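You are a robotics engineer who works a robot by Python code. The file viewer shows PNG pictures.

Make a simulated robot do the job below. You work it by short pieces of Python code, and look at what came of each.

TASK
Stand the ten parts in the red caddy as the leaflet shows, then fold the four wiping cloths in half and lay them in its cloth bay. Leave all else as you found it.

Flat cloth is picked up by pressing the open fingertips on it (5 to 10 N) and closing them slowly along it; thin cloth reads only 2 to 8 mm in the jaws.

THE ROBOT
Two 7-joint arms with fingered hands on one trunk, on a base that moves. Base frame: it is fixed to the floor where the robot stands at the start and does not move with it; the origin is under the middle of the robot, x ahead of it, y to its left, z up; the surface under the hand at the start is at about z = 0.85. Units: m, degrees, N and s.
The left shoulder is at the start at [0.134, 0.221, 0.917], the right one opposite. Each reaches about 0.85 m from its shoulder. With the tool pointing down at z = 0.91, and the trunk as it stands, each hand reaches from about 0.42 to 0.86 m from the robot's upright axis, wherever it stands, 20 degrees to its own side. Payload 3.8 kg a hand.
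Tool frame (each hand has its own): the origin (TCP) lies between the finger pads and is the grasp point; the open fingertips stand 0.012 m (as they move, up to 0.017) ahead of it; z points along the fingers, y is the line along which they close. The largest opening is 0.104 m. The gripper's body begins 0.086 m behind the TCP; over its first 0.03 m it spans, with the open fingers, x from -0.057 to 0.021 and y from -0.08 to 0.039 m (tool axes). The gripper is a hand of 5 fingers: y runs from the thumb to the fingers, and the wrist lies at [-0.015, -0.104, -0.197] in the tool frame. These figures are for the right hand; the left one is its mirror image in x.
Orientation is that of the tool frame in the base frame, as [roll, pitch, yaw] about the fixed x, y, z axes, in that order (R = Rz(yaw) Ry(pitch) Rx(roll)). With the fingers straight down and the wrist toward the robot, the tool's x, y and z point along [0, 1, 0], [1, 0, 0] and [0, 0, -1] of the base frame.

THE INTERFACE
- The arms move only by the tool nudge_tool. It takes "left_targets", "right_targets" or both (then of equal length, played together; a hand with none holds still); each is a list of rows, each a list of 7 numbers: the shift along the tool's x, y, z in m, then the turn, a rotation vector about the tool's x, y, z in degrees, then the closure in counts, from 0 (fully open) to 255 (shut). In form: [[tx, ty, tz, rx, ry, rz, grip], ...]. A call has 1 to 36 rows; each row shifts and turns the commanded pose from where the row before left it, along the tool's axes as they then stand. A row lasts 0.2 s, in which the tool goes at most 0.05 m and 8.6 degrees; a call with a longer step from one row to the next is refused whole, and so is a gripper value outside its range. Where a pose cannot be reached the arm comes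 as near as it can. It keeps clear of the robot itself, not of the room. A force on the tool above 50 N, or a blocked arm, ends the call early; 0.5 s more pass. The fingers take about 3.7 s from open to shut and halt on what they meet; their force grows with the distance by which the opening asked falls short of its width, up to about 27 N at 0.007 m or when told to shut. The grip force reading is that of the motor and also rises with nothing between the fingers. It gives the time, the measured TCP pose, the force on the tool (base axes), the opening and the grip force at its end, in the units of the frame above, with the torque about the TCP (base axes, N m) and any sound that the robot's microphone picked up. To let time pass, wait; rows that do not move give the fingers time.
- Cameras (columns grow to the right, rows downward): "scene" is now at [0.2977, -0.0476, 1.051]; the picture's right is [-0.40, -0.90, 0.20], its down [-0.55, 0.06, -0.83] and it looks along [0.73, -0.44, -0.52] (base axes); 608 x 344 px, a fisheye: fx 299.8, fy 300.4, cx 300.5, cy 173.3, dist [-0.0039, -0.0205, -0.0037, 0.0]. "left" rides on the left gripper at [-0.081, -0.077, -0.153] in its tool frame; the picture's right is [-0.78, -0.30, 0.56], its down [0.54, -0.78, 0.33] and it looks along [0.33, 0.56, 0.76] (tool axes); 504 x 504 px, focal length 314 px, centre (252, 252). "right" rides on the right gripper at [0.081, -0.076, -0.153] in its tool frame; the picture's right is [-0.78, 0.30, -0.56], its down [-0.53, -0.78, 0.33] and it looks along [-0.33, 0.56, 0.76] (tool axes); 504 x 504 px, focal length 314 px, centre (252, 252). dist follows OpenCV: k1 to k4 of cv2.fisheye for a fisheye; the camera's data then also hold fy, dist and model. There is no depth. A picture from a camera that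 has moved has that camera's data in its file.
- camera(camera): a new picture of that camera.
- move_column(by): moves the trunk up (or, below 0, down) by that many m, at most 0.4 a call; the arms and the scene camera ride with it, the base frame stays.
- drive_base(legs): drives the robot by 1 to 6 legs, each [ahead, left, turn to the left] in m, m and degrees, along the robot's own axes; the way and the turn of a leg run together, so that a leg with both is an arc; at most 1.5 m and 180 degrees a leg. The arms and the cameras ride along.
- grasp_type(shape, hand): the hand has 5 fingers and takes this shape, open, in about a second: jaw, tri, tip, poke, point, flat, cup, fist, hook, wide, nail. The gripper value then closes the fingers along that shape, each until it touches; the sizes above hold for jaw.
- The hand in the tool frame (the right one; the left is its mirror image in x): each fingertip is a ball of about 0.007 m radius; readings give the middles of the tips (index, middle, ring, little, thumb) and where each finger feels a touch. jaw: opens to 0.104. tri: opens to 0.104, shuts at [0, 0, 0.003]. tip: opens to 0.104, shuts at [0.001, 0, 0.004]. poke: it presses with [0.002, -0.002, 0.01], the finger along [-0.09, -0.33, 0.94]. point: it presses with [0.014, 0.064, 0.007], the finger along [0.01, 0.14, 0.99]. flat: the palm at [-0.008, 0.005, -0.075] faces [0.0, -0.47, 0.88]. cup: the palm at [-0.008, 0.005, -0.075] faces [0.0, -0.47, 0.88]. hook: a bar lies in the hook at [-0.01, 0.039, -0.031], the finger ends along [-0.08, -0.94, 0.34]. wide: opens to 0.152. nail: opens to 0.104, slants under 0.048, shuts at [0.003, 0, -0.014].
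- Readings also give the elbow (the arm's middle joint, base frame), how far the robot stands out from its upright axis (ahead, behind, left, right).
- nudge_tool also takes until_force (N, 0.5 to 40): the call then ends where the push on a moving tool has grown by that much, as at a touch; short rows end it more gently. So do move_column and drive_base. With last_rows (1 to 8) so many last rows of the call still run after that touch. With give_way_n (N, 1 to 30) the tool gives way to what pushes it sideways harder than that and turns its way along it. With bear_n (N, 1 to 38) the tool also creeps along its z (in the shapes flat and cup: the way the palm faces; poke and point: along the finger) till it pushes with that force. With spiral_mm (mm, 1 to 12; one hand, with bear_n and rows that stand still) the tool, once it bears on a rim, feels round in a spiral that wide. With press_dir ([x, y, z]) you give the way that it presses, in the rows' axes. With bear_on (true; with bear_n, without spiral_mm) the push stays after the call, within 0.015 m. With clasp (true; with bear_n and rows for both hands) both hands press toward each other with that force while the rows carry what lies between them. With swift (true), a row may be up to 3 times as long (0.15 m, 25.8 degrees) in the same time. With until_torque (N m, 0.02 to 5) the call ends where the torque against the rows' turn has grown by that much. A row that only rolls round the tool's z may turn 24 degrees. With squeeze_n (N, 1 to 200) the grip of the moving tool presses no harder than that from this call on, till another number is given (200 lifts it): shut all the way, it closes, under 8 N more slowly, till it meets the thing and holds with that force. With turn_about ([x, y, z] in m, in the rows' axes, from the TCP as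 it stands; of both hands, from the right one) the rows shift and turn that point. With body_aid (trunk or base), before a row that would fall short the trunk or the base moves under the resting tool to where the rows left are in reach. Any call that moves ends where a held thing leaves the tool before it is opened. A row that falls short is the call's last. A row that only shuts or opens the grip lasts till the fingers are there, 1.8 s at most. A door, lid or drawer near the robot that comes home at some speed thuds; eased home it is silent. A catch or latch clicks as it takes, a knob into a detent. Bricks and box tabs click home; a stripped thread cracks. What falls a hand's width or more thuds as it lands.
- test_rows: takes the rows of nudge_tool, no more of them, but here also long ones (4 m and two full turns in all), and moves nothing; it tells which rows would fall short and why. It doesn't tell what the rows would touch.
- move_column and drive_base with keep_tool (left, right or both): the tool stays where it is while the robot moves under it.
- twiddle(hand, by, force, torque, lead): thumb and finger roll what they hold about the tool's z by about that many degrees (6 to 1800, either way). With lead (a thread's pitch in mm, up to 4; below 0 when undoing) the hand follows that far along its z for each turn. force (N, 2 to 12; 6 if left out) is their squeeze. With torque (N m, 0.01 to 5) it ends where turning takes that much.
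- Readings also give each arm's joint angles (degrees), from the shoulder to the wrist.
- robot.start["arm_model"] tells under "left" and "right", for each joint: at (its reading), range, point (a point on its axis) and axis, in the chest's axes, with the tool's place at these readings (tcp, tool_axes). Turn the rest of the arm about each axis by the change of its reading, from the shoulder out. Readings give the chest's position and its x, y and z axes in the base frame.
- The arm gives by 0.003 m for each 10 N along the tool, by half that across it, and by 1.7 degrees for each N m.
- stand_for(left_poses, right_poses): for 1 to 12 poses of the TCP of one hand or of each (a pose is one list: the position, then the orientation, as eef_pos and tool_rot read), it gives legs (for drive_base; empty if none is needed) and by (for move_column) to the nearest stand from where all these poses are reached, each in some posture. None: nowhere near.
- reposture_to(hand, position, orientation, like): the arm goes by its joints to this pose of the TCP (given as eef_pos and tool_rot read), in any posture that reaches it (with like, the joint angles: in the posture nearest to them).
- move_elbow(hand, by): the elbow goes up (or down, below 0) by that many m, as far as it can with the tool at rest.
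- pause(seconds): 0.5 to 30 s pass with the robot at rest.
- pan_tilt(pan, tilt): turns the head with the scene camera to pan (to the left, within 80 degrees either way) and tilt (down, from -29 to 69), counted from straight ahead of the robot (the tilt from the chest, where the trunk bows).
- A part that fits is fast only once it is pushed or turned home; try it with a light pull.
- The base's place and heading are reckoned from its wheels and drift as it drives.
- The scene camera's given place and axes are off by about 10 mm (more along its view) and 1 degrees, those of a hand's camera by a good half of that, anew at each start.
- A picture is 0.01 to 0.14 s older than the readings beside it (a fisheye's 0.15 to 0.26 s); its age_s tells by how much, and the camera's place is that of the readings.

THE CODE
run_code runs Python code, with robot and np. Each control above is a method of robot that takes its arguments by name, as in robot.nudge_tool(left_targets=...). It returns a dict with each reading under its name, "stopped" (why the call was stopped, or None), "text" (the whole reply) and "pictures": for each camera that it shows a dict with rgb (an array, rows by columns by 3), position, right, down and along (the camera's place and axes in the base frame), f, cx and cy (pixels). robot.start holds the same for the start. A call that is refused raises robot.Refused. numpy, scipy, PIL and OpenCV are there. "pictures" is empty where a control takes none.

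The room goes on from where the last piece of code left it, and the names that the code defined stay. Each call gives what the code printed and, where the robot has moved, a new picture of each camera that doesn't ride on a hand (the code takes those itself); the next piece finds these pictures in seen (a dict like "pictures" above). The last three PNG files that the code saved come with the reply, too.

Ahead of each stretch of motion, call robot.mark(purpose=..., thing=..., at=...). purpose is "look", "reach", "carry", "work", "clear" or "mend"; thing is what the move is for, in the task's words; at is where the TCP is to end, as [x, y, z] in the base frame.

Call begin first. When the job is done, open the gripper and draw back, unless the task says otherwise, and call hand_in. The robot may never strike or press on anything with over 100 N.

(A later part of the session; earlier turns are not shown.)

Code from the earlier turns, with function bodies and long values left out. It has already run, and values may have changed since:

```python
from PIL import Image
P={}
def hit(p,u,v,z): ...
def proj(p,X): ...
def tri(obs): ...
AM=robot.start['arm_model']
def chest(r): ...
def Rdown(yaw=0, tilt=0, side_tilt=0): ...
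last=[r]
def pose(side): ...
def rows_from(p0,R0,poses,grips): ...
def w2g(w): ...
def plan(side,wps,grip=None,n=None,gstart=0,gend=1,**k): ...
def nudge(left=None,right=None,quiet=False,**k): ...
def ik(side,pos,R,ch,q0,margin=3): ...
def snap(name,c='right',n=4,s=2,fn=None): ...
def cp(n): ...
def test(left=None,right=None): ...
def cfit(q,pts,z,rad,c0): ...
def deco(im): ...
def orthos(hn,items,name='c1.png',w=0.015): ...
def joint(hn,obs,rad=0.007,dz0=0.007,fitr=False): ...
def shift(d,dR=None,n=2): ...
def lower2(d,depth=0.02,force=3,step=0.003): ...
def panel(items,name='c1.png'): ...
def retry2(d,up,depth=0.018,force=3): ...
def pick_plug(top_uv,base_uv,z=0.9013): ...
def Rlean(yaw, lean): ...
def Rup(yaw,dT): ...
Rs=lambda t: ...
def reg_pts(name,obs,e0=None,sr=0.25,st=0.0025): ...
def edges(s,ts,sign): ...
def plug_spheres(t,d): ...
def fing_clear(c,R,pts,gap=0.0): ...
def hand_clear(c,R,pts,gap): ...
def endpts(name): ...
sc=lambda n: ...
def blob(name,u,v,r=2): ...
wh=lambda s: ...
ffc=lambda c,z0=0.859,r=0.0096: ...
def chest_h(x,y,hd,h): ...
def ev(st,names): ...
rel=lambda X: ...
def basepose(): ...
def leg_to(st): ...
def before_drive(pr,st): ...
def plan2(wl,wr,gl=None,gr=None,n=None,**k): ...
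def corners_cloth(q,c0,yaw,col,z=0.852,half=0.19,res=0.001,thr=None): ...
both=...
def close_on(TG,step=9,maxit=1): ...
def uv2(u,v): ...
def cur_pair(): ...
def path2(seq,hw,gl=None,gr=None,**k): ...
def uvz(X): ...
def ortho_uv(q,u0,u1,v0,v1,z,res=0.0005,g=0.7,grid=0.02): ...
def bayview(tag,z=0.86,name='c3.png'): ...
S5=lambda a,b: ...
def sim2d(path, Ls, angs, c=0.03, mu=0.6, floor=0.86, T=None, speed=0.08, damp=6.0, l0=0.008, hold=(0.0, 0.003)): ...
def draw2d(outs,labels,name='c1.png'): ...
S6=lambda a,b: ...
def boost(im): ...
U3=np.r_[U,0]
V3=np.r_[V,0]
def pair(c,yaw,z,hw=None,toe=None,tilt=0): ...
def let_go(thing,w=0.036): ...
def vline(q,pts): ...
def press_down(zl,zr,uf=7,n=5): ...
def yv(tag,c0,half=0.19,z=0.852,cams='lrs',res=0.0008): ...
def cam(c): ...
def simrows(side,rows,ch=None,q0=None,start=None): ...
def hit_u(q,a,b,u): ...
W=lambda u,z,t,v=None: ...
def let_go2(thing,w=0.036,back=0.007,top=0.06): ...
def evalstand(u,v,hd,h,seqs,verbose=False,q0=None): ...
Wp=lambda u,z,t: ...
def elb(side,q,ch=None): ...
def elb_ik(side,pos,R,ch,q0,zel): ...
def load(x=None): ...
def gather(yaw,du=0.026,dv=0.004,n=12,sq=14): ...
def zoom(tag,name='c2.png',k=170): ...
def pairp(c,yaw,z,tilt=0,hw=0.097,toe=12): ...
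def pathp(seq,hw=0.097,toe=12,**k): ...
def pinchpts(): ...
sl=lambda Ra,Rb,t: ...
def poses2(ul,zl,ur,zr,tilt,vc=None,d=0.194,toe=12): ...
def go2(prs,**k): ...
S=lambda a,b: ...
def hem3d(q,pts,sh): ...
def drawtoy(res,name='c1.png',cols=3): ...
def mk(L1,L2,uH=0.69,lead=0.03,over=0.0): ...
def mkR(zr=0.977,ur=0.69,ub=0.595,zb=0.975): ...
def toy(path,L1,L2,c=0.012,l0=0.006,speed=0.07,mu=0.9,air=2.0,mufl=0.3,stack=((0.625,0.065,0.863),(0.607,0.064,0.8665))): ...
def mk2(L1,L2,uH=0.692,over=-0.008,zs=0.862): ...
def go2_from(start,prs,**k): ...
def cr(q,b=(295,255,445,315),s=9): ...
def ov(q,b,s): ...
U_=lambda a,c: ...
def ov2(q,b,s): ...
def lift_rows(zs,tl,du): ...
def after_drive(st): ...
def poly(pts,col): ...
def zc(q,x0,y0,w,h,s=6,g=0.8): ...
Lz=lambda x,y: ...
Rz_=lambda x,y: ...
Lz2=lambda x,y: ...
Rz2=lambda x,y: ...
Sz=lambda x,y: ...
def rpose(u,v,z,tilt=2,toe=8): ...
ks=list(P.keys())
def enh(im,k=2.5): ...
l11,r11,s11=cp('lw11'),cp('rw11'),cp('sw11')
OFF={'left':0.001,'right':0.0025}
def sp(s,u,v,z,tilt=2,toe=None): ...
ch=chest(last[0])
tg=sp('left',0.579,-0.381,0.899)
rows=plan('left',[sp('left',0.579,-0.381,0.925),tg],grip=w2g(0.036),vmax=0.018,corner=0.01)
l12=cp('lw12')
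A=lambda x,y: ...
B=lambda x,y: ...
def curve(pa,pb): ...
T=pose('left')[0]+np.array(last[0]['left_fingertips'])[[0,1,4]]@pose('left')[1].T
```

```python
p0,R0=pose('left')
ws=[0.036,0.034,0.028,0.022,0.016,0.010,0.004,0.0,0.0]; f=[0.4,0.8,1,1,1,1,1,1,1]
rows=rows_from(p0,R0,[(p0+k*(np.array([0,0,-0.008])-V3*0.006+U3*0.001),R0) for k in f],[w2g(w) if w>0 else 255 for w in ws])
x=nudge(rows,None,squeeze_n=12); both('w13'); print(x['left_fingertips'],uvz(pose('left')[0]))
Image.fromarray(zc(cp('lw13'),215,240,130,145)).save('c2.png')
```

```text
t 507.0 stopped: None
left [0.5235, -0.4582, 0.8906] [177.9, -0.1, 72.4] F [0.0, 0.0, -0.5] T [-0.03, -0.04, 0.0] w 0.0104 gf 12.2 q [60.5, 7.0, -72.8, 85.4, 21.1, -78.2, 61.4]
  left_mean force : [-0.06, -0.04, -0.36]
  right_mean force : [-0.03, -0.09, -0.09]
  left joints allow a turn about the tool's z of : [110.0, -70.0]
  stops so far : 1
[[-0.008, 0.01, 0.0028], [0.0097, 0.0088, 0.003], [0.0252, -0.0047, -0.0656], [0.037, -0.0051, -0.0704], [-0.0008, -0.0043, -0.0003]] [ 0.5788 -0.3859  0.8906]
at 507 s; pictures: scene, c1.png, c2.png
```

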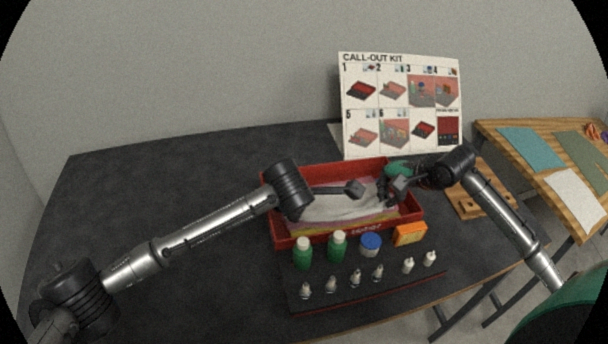

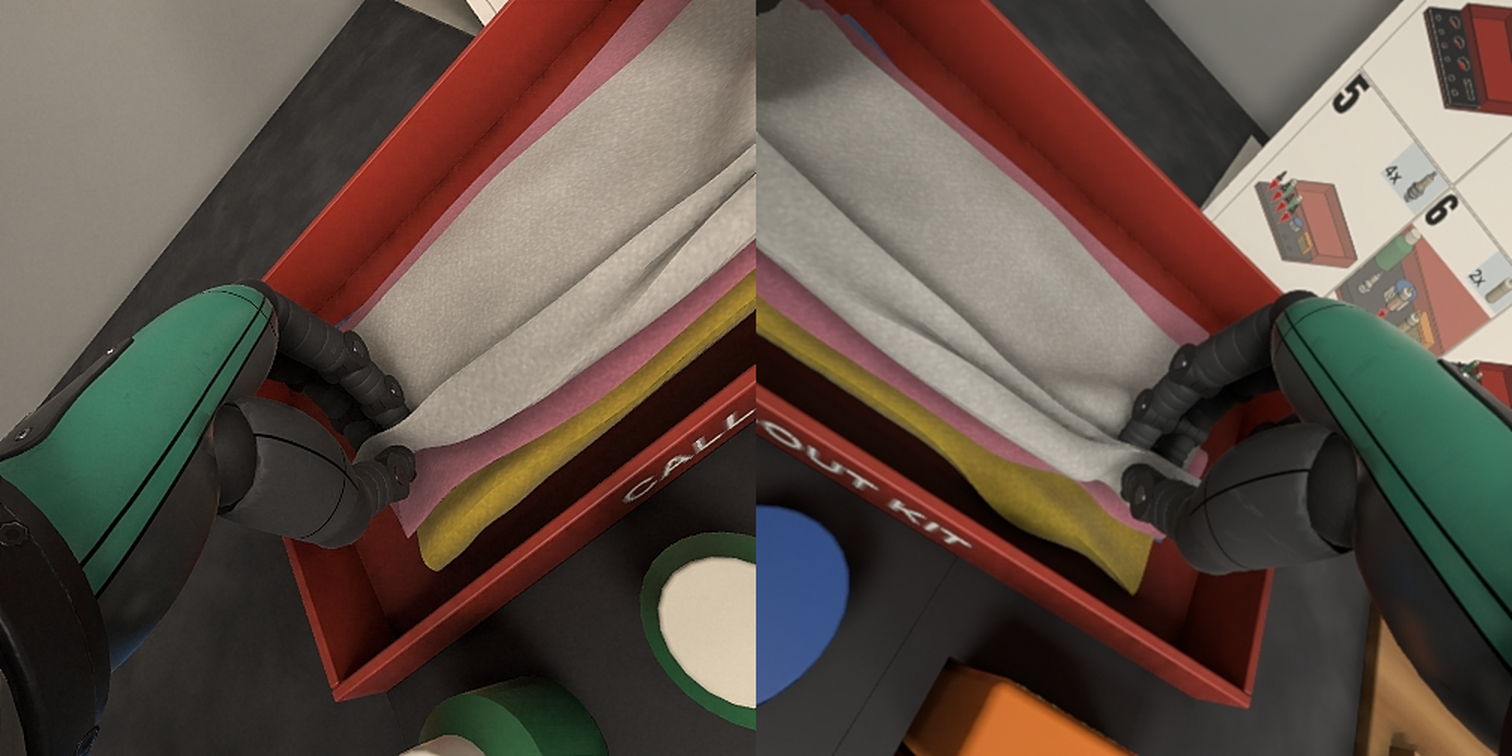

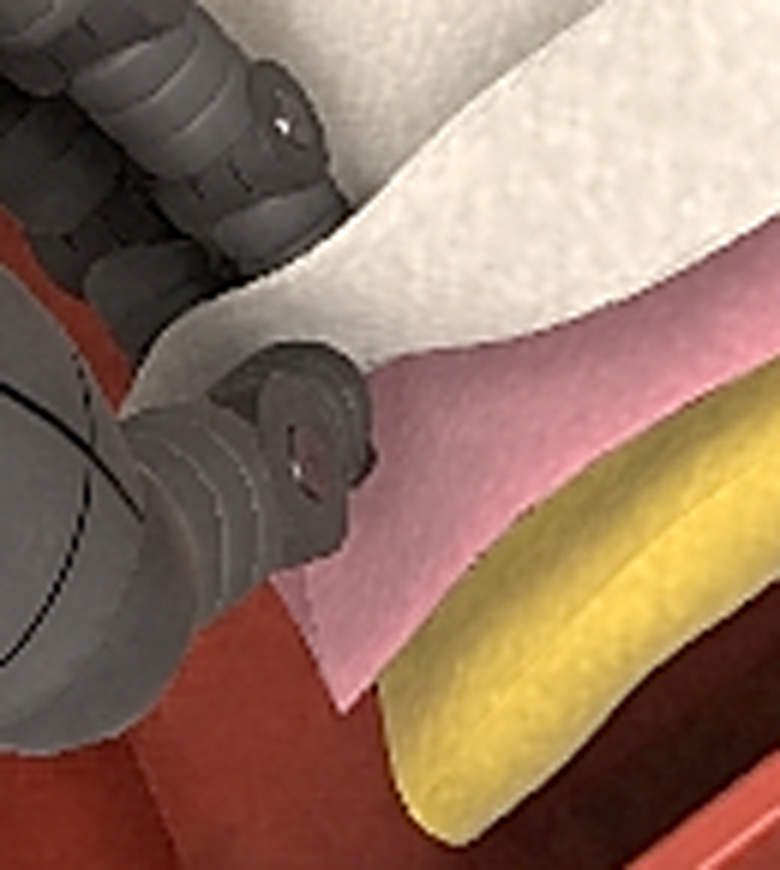

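```python
OFF={'left':0.0025,'right':0.0025}
def pr2(ul,zl,ur,zr,tilt,vc=-0.494,d=0.215):
    hv=np.sqrt(d*d-(ul-ur)**2-(zl-zr)**2)/2
    return {'left':sp('left',ul,vc+hv,zl,tilt),'right':sp('right',ur,vc-hv,zr,tilt)}
wp=[pr2(0.598,0.913,0.594,0.913,2),pr2(0.635,0.95,0.628,0.95,3),pr2(0.66,0.985,0.65,0.985,5),pr2(0.655,1.008,0.648,1.008,6)]
L,R=go2(wp,vmax=0.014,corner=0.008); print(len(L))
robot.mark(purpose='mend',thing='white wiping cloth',at=wp[-1]['right'][0].tolist())
if test(L,R):
    x=nudge(L,R); both('w14'); snap('sw14','scene',n=8,s=0)
    Image.fromarray(zc(cp('sw14'),252,125,170,120,s=8)).save('c3.png')
```

```text
15
TEST: every row is in reach
t 510.6 stopped: None
left [0.5972, -0.4685, 1.0081] [174.2, -0.1, 72.7] F [-0.1, 0.1, -0.8] T [-0.03, -0.04, -0.01] w 0.0067 gf 12.0 q [74.0, 2.3, -66.0, 74.6, 29.1, -79.0, 52.8]
right [0.562, -0.6804, 1.0073] [174.2, 0.1, 90.6] F [0.1, -0.3, -0.4] T [0.04, -0.02, 0.01] w 0.0084 gf 9.8 q [39.1, 47.2, -16.4, 98.3, 47.7, -74.9, 10.8]
  left joints allow a turn about the tool's z of : [90.0, -60.0]
  right joints allow a turn about the tool's z of : [80.0, -110.0]
  stops so far : 1
at 512 s; pictures: scene, c1.png, c3.png
```

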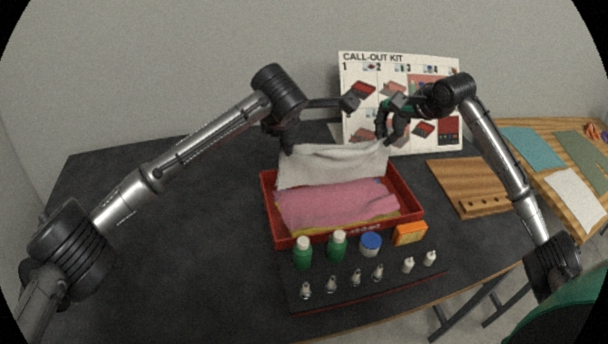

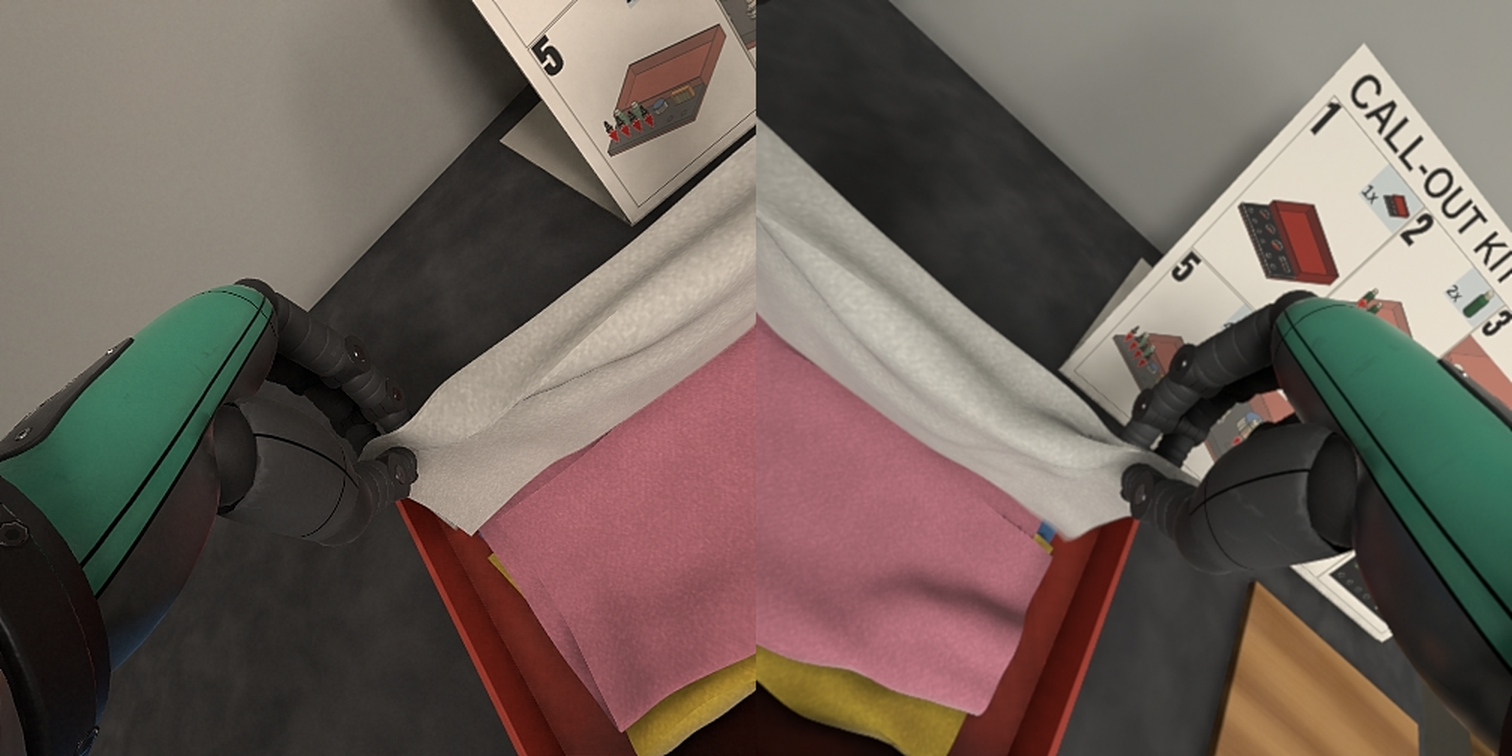

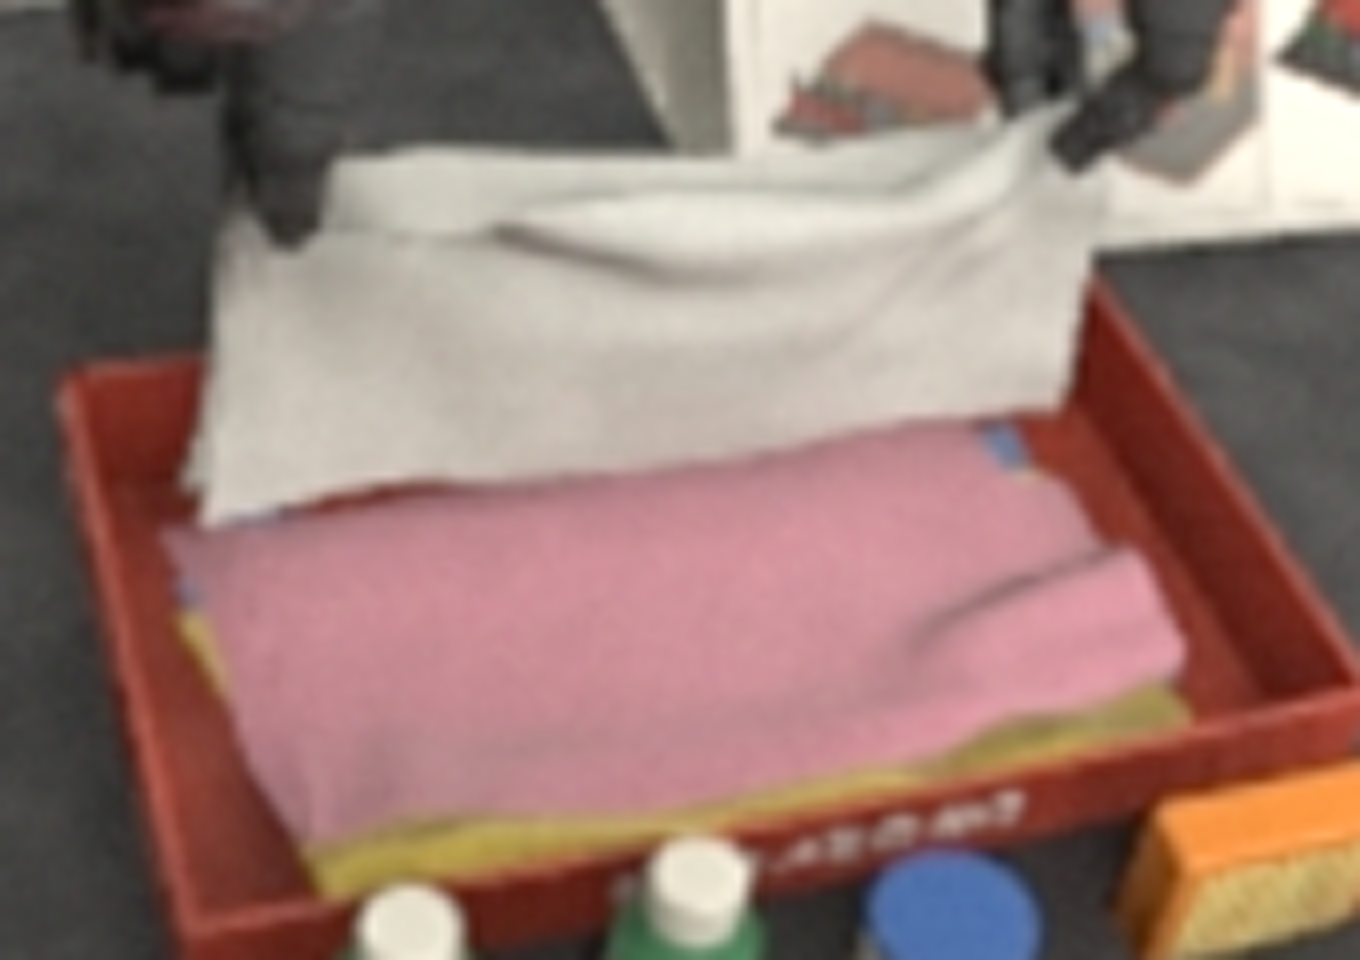

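```python
snap('lw14','left',n=10,s=0); snap('rw14','right',n=10,s=0)
l,r,s=cp('lw14'),cp('rw14'),cp('sw14'); S8=lambda x,y:(252+x/8-0.44,125+y/8-0.44)
Image.fromarray(np.hstack([zc(l,255,290,120,130,s=6),zc(r,150,290,120,130,s=6)])).save('c2.png')
Image.fromarray(np.vstack([np.hstack([ortho_uv(cp(k),0.51,0.72,-0.68,-0.33,0.873) for k in kk]) for kk in (('lw14','rw14'),('sw14','sw4'))])).save('c3.png')
pp=pinchpts(); print({k:uvz(v) for k,v in pp.items()})
for nm,obs in [('L near',[(l,472/1.5,535/1.5),(s,*S8(203,528))]),('L far',[(l,455/1.5,529/1.5),(s,*S8(183,490))]),('R',[(r,(1070-756)/1.5,541/1.5),(s,*S8(1062,408))]),('pink top R',[(r,(1052-756)/1.5,556/1.5),(s,*S8(1065,480))]),('ruck',[(r,(1025-756)/1.5,622/1.5),(s,*S8(1135,548))]),('pink fold R',[(r,(980-756)/1.5,715/1.5),(s,*S8(1183,672))])]:
    X,e=tri(obs); print(nm,uvz(X).round(4),e)
```

```text
{'left': array([ 0.6557, -0.387 ,  1.0084]), 'right': array([ 0.6485, -0.6009,  1.0076])}
L near [ 0.6557 -0.3628  0.8957] [array([-0.1, -0. ]), array([0., 0.])]
L far [ 0.6604 -0.3587  0.9061] [array([-0.7, -0.1]), array([0.2, 0.2])]
R [ 0.6517 -0.6256  0.8988] [array([-1.1, -1.8]), array([0.7, 0.1])]
pink top R [ 0.6489 -0.6308  0.8708] [array([-0.5, -0.8]), array([0.4, 0. ])]
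ruck [ 0.6069 -0.6312  0.8816] [array([0.4, 0.5]), array([-0.2,  0. ])]
pink fold R [ 0.5641 -0.6321  0.8726] [array([-1.7, -2.3]), array([ 0.9, -0.1])]
at 512 s; pictures: c2.png, c3.png
```

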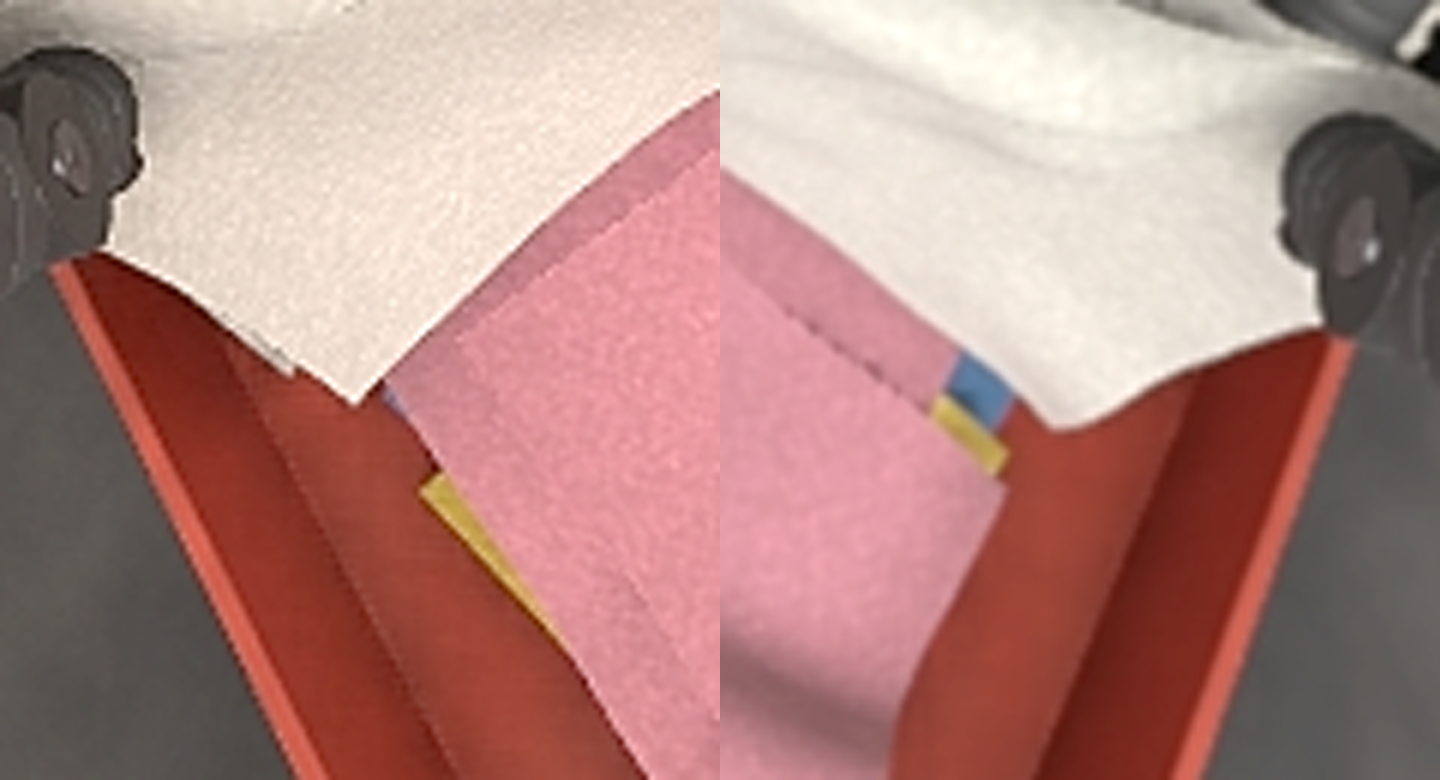

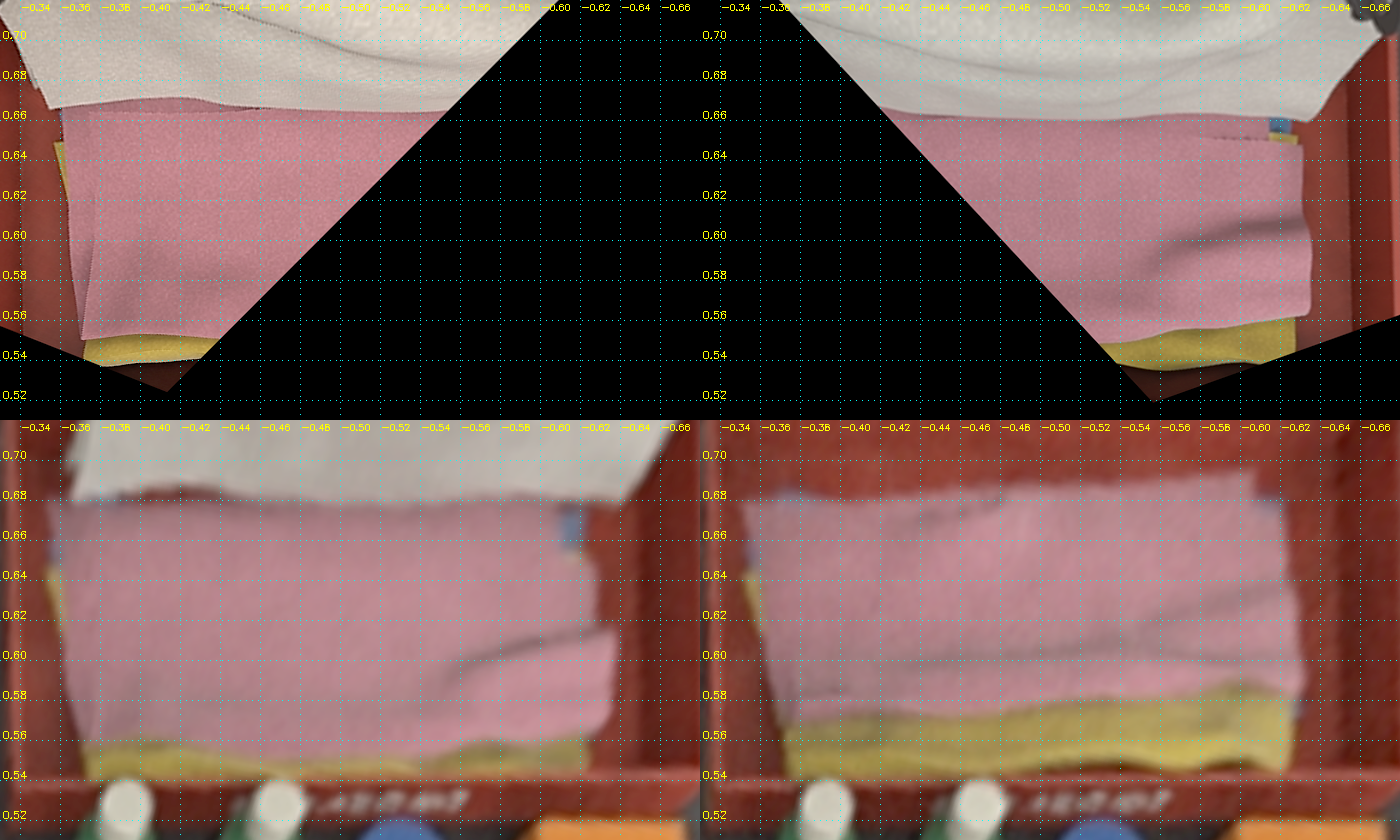

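```python
wp=[pr2(0.57,1.008,0.56,1.008,3),pr2(0.548,1.002,0.538,1.0,2),pr2(0.548,0.993,0.538,0.990,1),pr2(0.565,0.979,0.555,0.976,0),pr2(0.603,0.943,0.595,0.940,0),pr2(0.632,0.914,0.625,0.912,0),pr2(0.652,0.896,0.646,0.895,0)]
L,R=go2(wp,vmax=0.012,corner=0.005); print(len(L))
robot.mark(purpose='mend',thing='white wiping cloth',at=pr2(0.675,0.89,0.675,0.89,0)['right'][0].tolist())
if test(L,R):
    x=nudge(L,R); both('w15'); snap('sw15','scene',n=8,s=0)
    Image.fromarray(zc(cp('sw15'),252,145,170,100,s=8)).save('c3.png')
```

```text
30
TEST: every row is in reach
t 518.2 stopped: None
left [0.5936, -0.4675, 0.8955] [179.8, -0.1, 72.4] F [-0.4, -0.2, -0.6] T [0.01, -0.06, 0.01] w 0.0067 gf 11.6 q [66.9, 0.1, -70.4, 64.7, 28.2, -69.8, 52.2]
right [0.56, -0.6814, 0.8953] [-179.9, 0.0, 90.4] F [-0.1, -0.1, -0.2] T [0.03, 0.0, 0.01] w 0.0084 gf 10.3 q [33.2, 43.1, -20.2, 89.7, 44.0, -67.4, 7.7]
  left joints allow a turn about the tool's z of : [70.0, -50.0]
  right joints allow a turn about the tool's z of : [140.0, -80.0]
  stops so far : 1
at 518 s; pictures: scene, c1.png, c3.png
```

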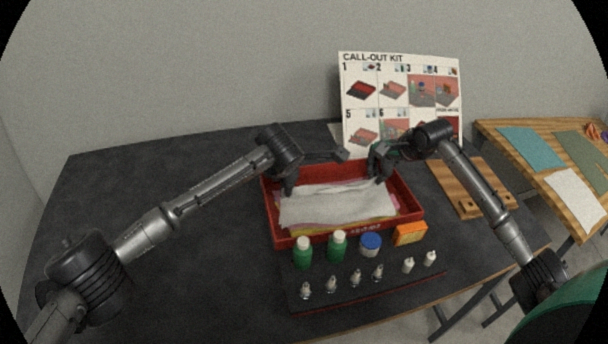

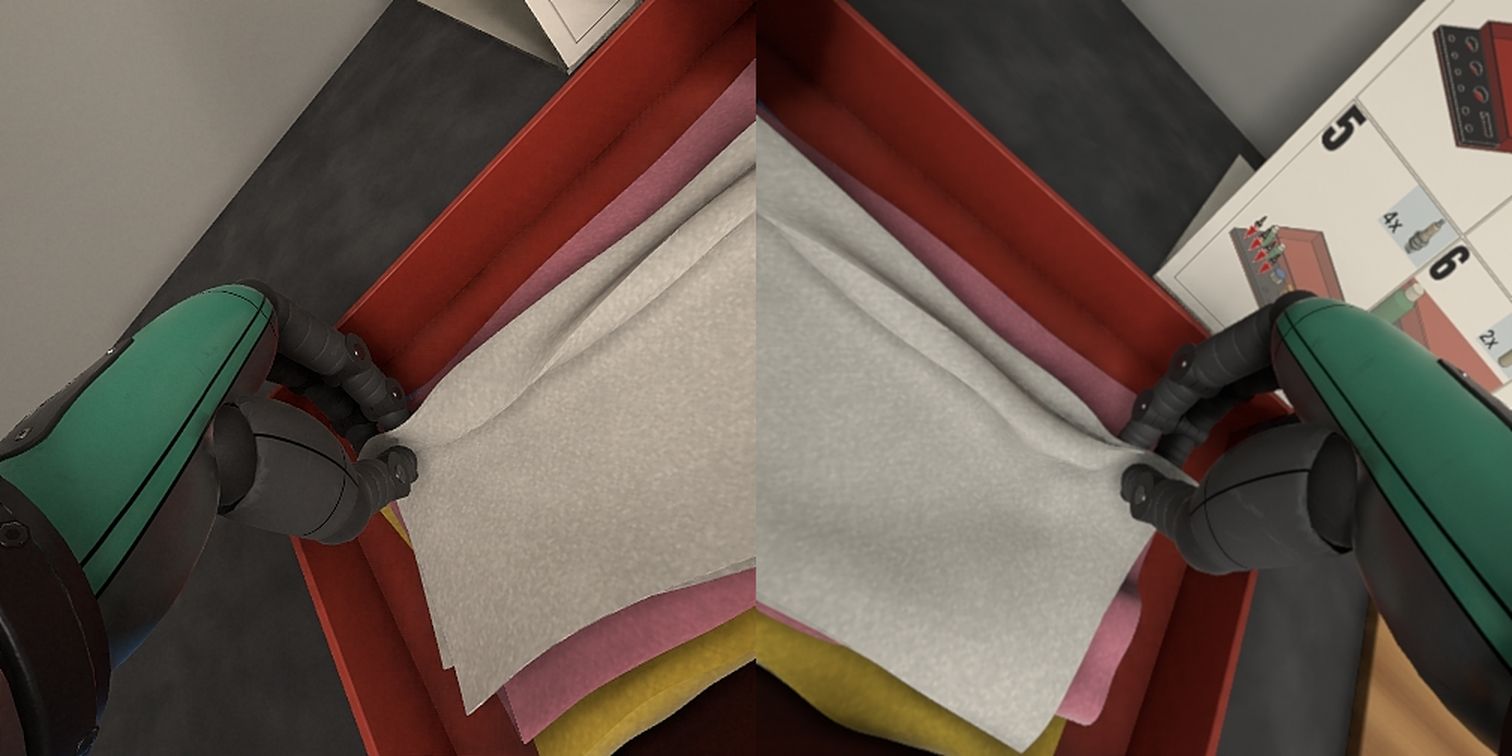

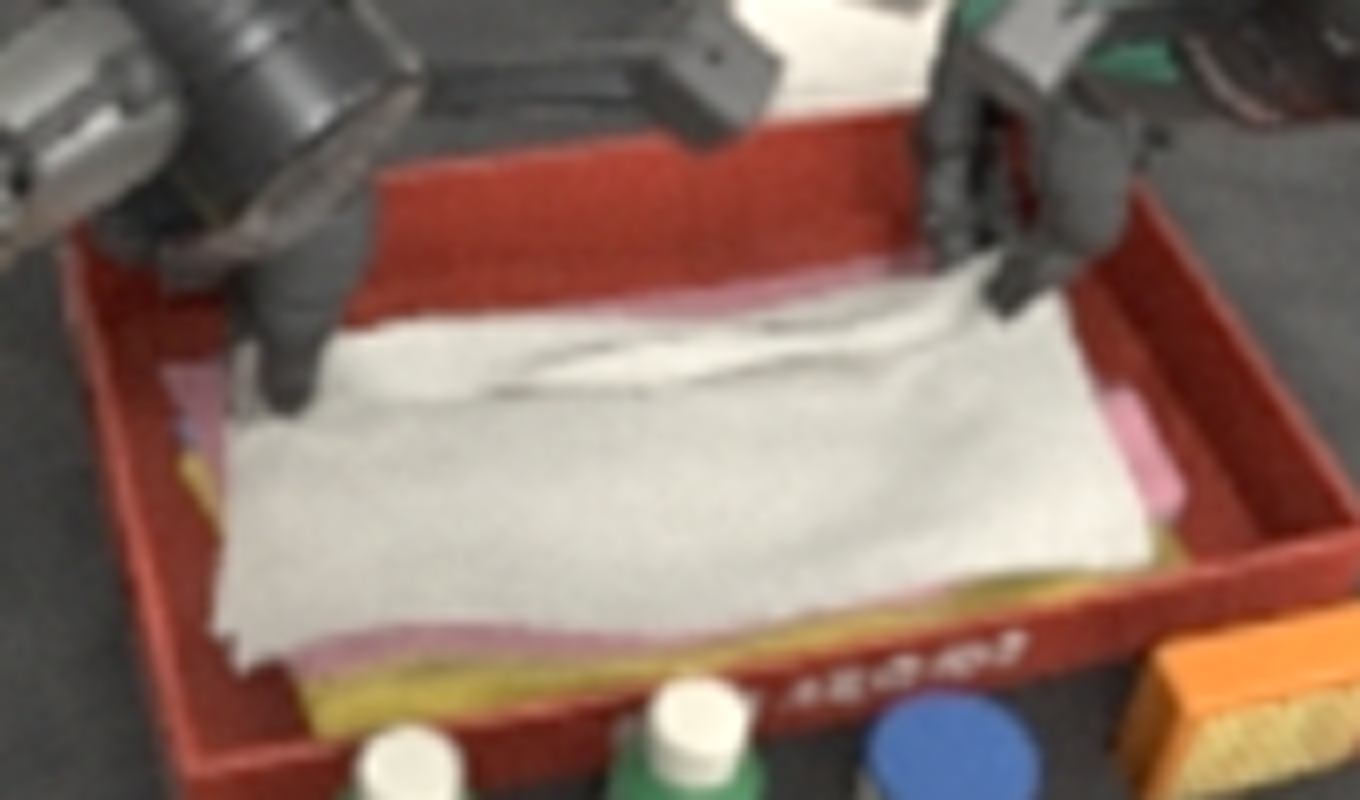

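```python
wp=[pr2(0.658,0.891,0.655,0.889,0),pr2(0.675,0.890,0.678,0.888,2)]
L,R=go2(wp,vmax=0.006,corner=0.003); print(len(L))
x=nudge(L,R,until_force=3); both('w16'); snap('sw16','scene',n=8,s=0)
Image.fromarray(zc(cp('sw16'),252,145,170,100,s=8)).save('c3.png')
Image.fromarray(np.vstack([np.hstack([ortho_uv(cp(k),0.51,0.72,-0.68,-0.33,0.875) for k in kk]) for kk in (('lw15','rw15'),('lw16','rw16'))])).save('c2.png')
print({k:uvz(v) for k,v in pinchpts().items()})
```

```text
9
t 520.6 stopped: None
left [0.616, -0.4702, 0.891] [178.2, 0.3, 72.5] F [-0.3, 0.0, -0.1] T [-0.03, -0.02, 0.0] w 0.0067 gf 12.2 q [69.0, -1.6, -72.4, 58.1, 29.7, -64.2, 51.7]
right [0.5913, -0.685, 0.8876] [178.2, 0.2, 90.6] F [-0.1, -0.1, -0.1] T [0.02, 0.0, 0.0] w 0.0084 gf 10.2 q [37.7, 39.2, -22.1, 81.7, 42.5, -63.5, 4.3]
  left joints allow a turn about the tool's z of : [60.0, -40.0]
  right joints allow a turn about the tool's z of : [120.0, -70.0]
  stops so far : 1
{'left': array([ 0.6746, -0.3862,  0.8911]), 'right': array([ 0.6781, -0.6016,  0.8877])}
at 521 s; pictures: scene, c1.png, c3.png, c2.png
```

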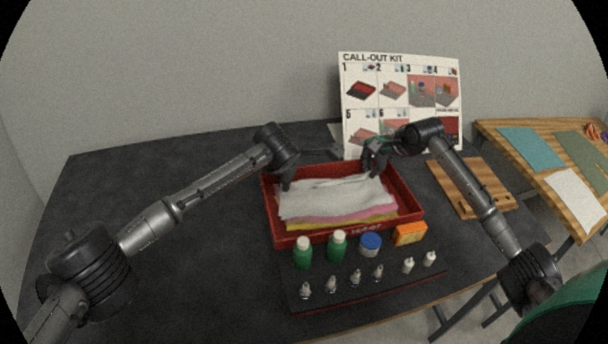

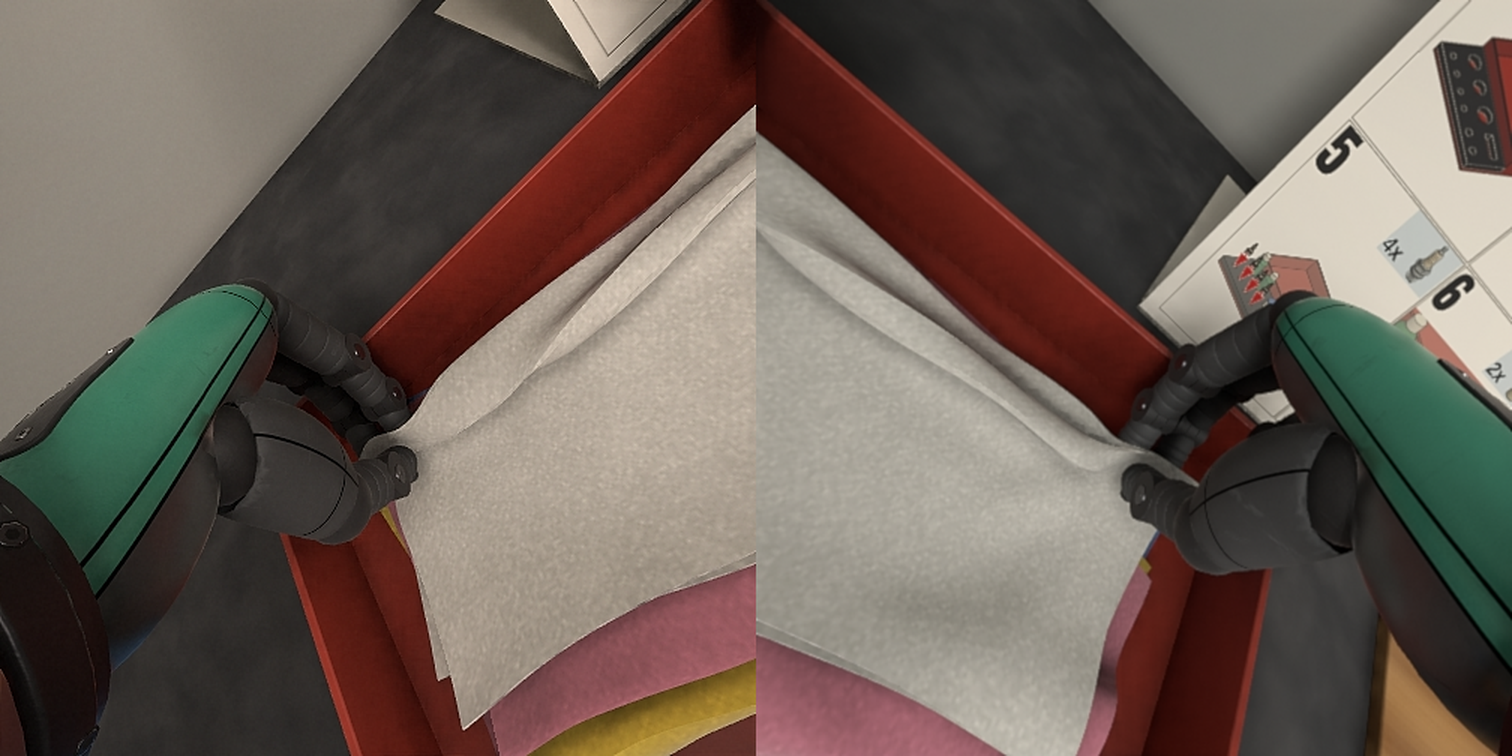

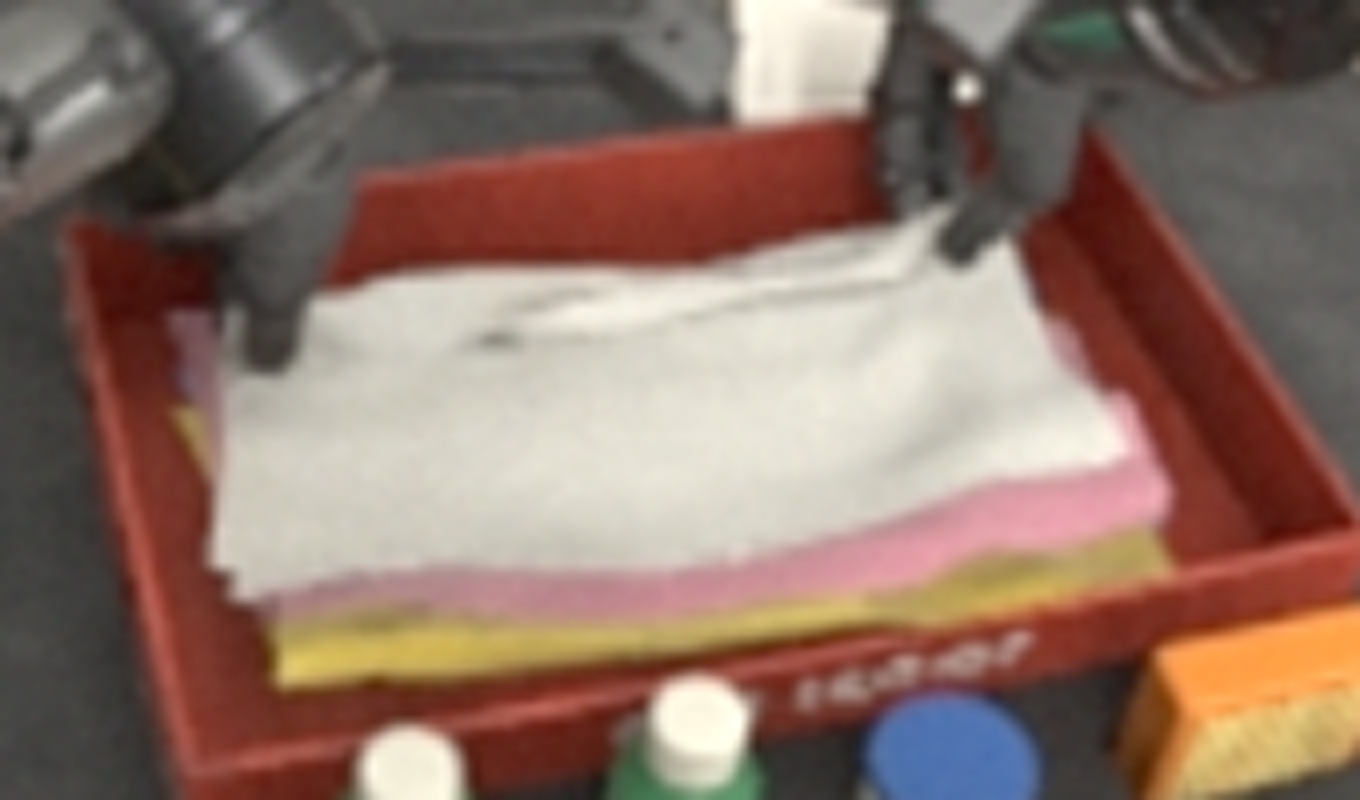

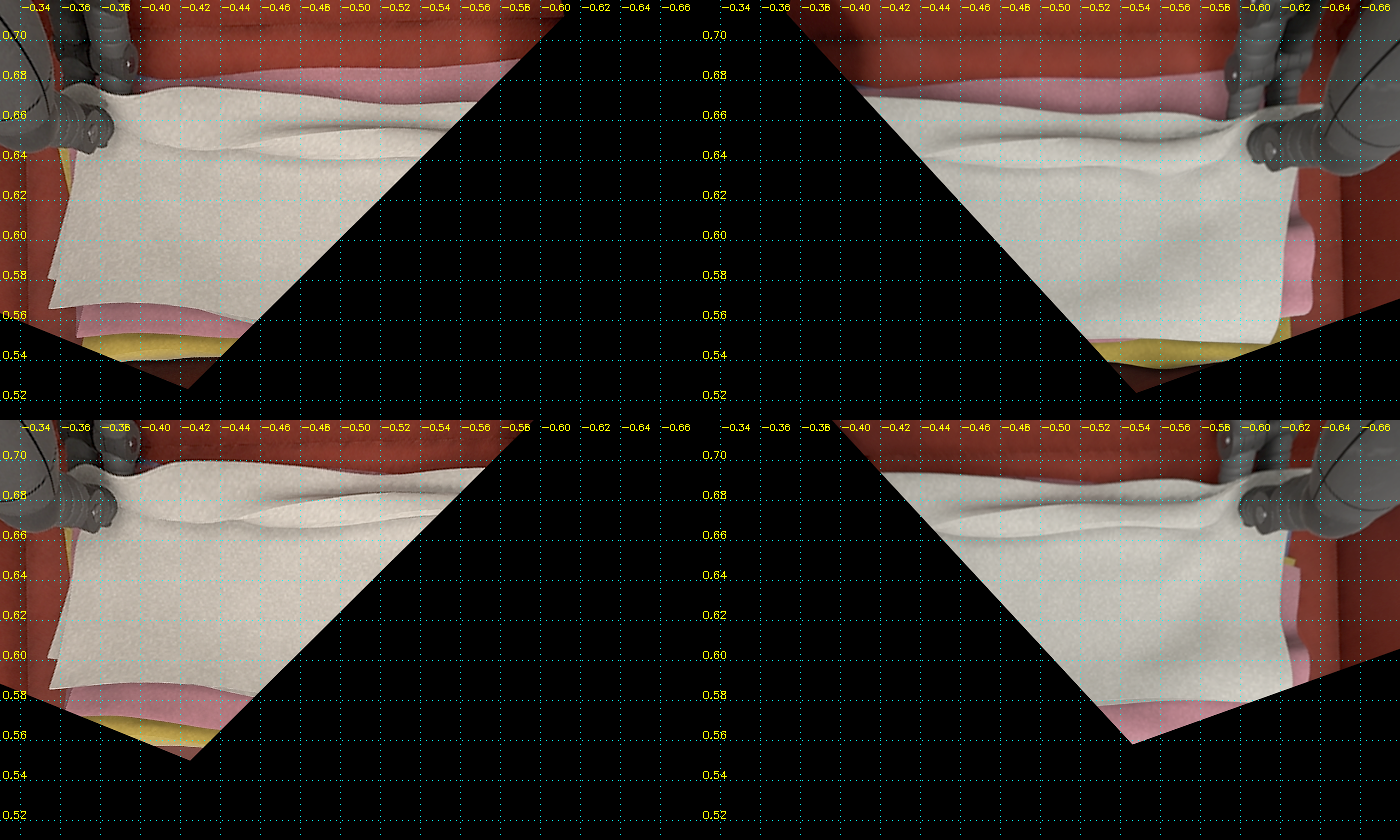

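```python
print([k for k in ks if k[1] in 'yb'][-75:])
```

```text
['ly0', 'ry0', 'sy0', 'ly1', 'ry1', 'ly2', 'ry2', 'sy2', 'ly3', 'ry3', 'ly4', 'ry4', 'sy4', 'ly5', 'ry5', 'sy5', 'ly6', 'ry6', 'sy6', 'ly7', 'ry7', 'ly8', 'ry8', 'sy8', 'ly9', 'ry9', 'sy9', 'ly10', 'ry10', 'ly11', 'ry11', 'sy11', 'ly12', 'ry12', 'sy12', 'ly13', 'ry13', 'sy13', 'ly14', 'ry14', 'sy14', 'ly15', 'ry15', 'sy15', 'ly16', 'ry16', 'sy16']
at 521 s; pictures: none, as the robot has not moved
```

```python
allk=list(P.keys()); i0=allk.index('ly0'); print(allk[i0-25:i0])
bk=[k for k in allk[:i0] if k[0]=='l'][-3:]; print(bk)
rowsI=[('ly16','ry16'),('lp19','rp19')]
for k in bk[::-1]:
    if 'r'+k[1:] in P: rowsI.insert(0,(k,'r'+k[1:])); break
Image.fromarray(np.vstack([np.hstack([ortho_uv(cp(k),0.51,0.73,-0.68,-0.33,0.866,grid=0.04) for k in kk]) for kk in rowsI])).save('c3.png'); print(rowsI)
```

```text
['r11c', 's11c', 'l12c', 'r12c', 's12c', 'l13c', 'r13c', 's13c', 'l14c', 'r14c', 'l15c', 'r15c', 's15c', 'l16c', 'r16c', 's16c', 'l17c', 'r17c', 'l18c', 'r18c', 's18c', 's19c', 'l20c', 'r20c', 's20c']
['l17c', 'l18c', 'l20c']
[('l20c', 'r20c'), ('ly16', 'ry16'), ('lp19', 'rp19')]
at 521 s; pictures: c3.png
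```

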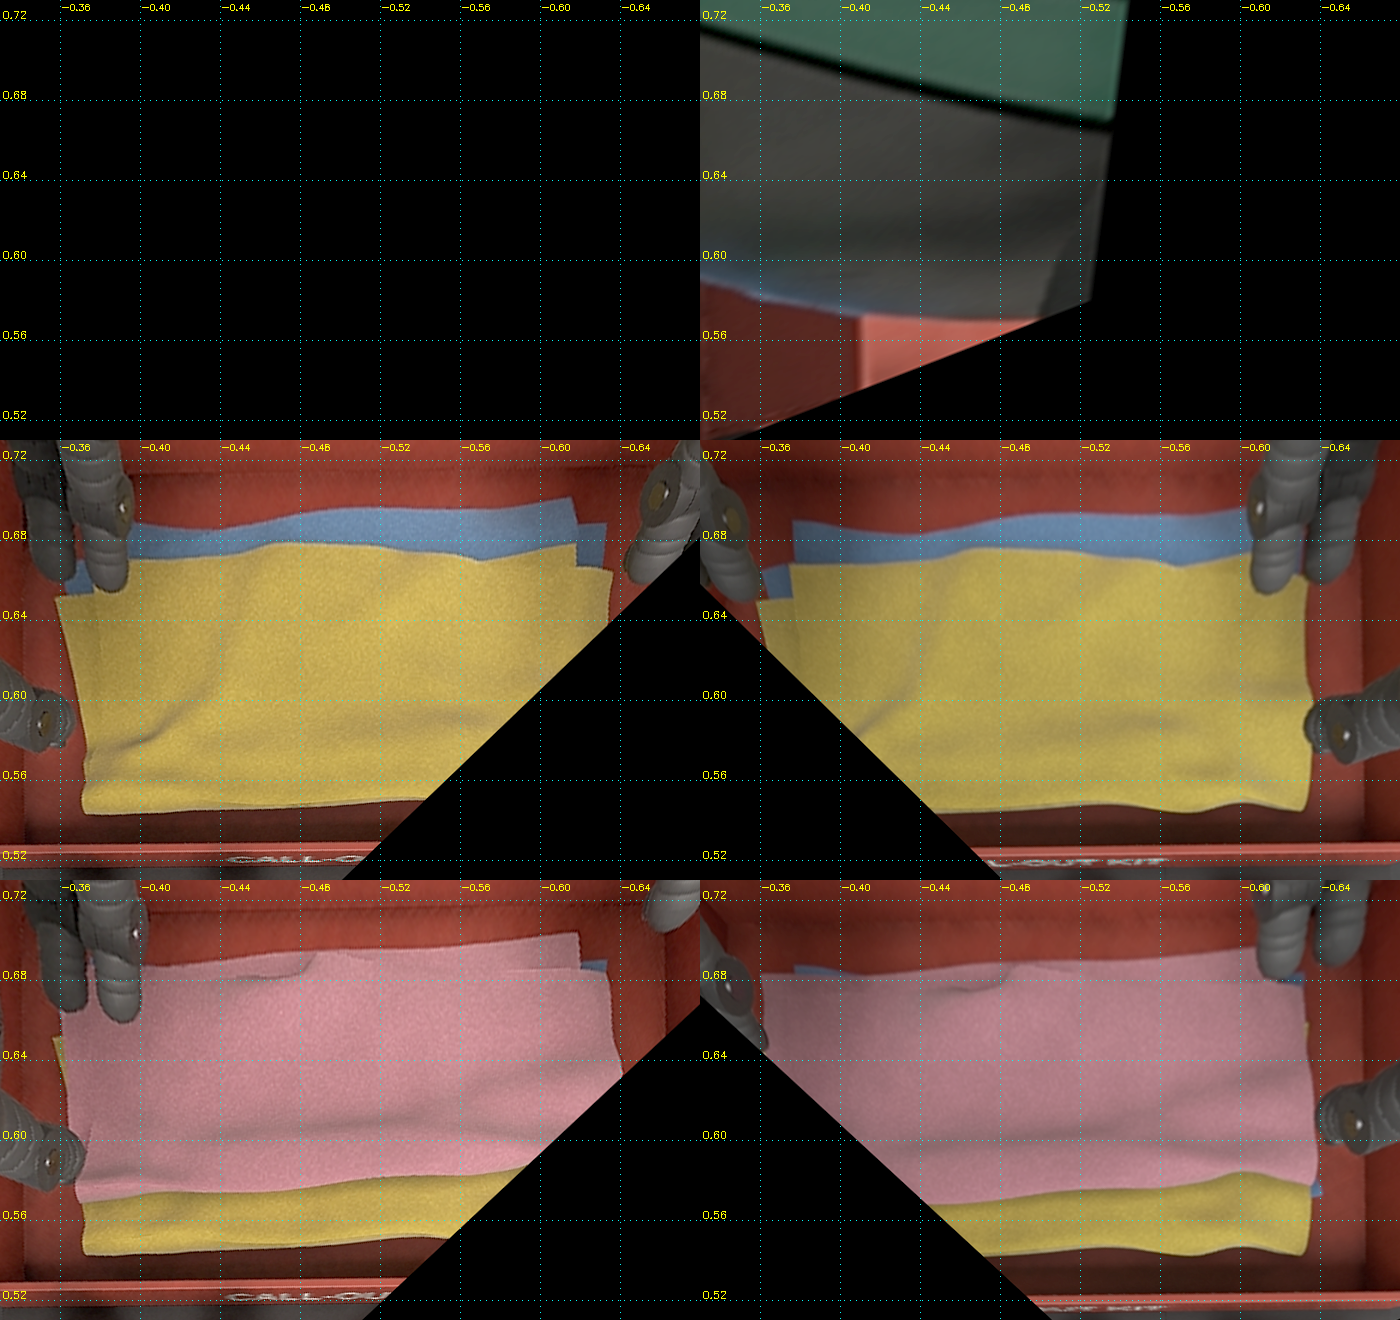

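```python
rw={}
robot.mark(purpose='clear',thing='white wiping cloth',at=(pose('right')[0]+[0,0,0.06]).tolist())
dz=np.array([0,0.001,0.002,0.004,0.008,0.015,0.027,0.042,0.055,0.062]); ws=[0.012,0.016,0.020,0.024,0.027,0.030,0.032,0.034,0.036,0.036]
du=np.array([0.0,0.001,0.002,0.003,0.003,0.003,0.003,0.003,0.006,0.012])
for s_ in ('left','right'):
    p0,R0=pose(s_); k=np.r_[np.ones(7),1.1,1.3,1.45] if s_=='left' else np.ones(10)
    rw[s_]=rows_from(p0,R0,[(p0+[0,0,z]-U3*d,R0) for z,d in zip(dz*k,du)],[w2g(v) for v in ws])
x=nudge(rw['left'],rw['right']); both('w17'); snap('sw17','scene',n=8,s=0)
Image.fromarray(zc(cp('sw17'),252,145,170,100,s=8)).save('c3.png')
Image.fromarray(np.hstack([ortho_uv(cp(k),0.51,0.73,-0.68,-0.33,0.875) for k in ('lw17','rw17')])).save('c2.png')
```

```text
t 523.5 stopped: None
left [0.6038, -0.4687, 0.9801] [178.1, 0.3, 72.5] F [-0.1, 0.2, -0.8] T [-0.05, -0.04, 0.0] w 0.0378 gf 0.0 q [75.0, 1.0, -68.6, 68.0, 34.0, -75.5, 51.4]
right [0.5789, -0.6833, 0.9503] [178.0, 0.2, 90.5] F [0.3, -0.3, 0.0] T [0.04, 0.05, 0.01] w 0.035 gf 0.1 q [39.8, 42.4, -19.8, 89.1, 44.7, -71.8, 7.0]
  left joints allow a turn about the tool's z of : [80.0, -50.0]
  right joints allow a turn about the tool's z of : [100.0, -80.0]
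  stops so far : 1
at 524 s; pictures: scene, c1.png, c3.png, c2.png
```

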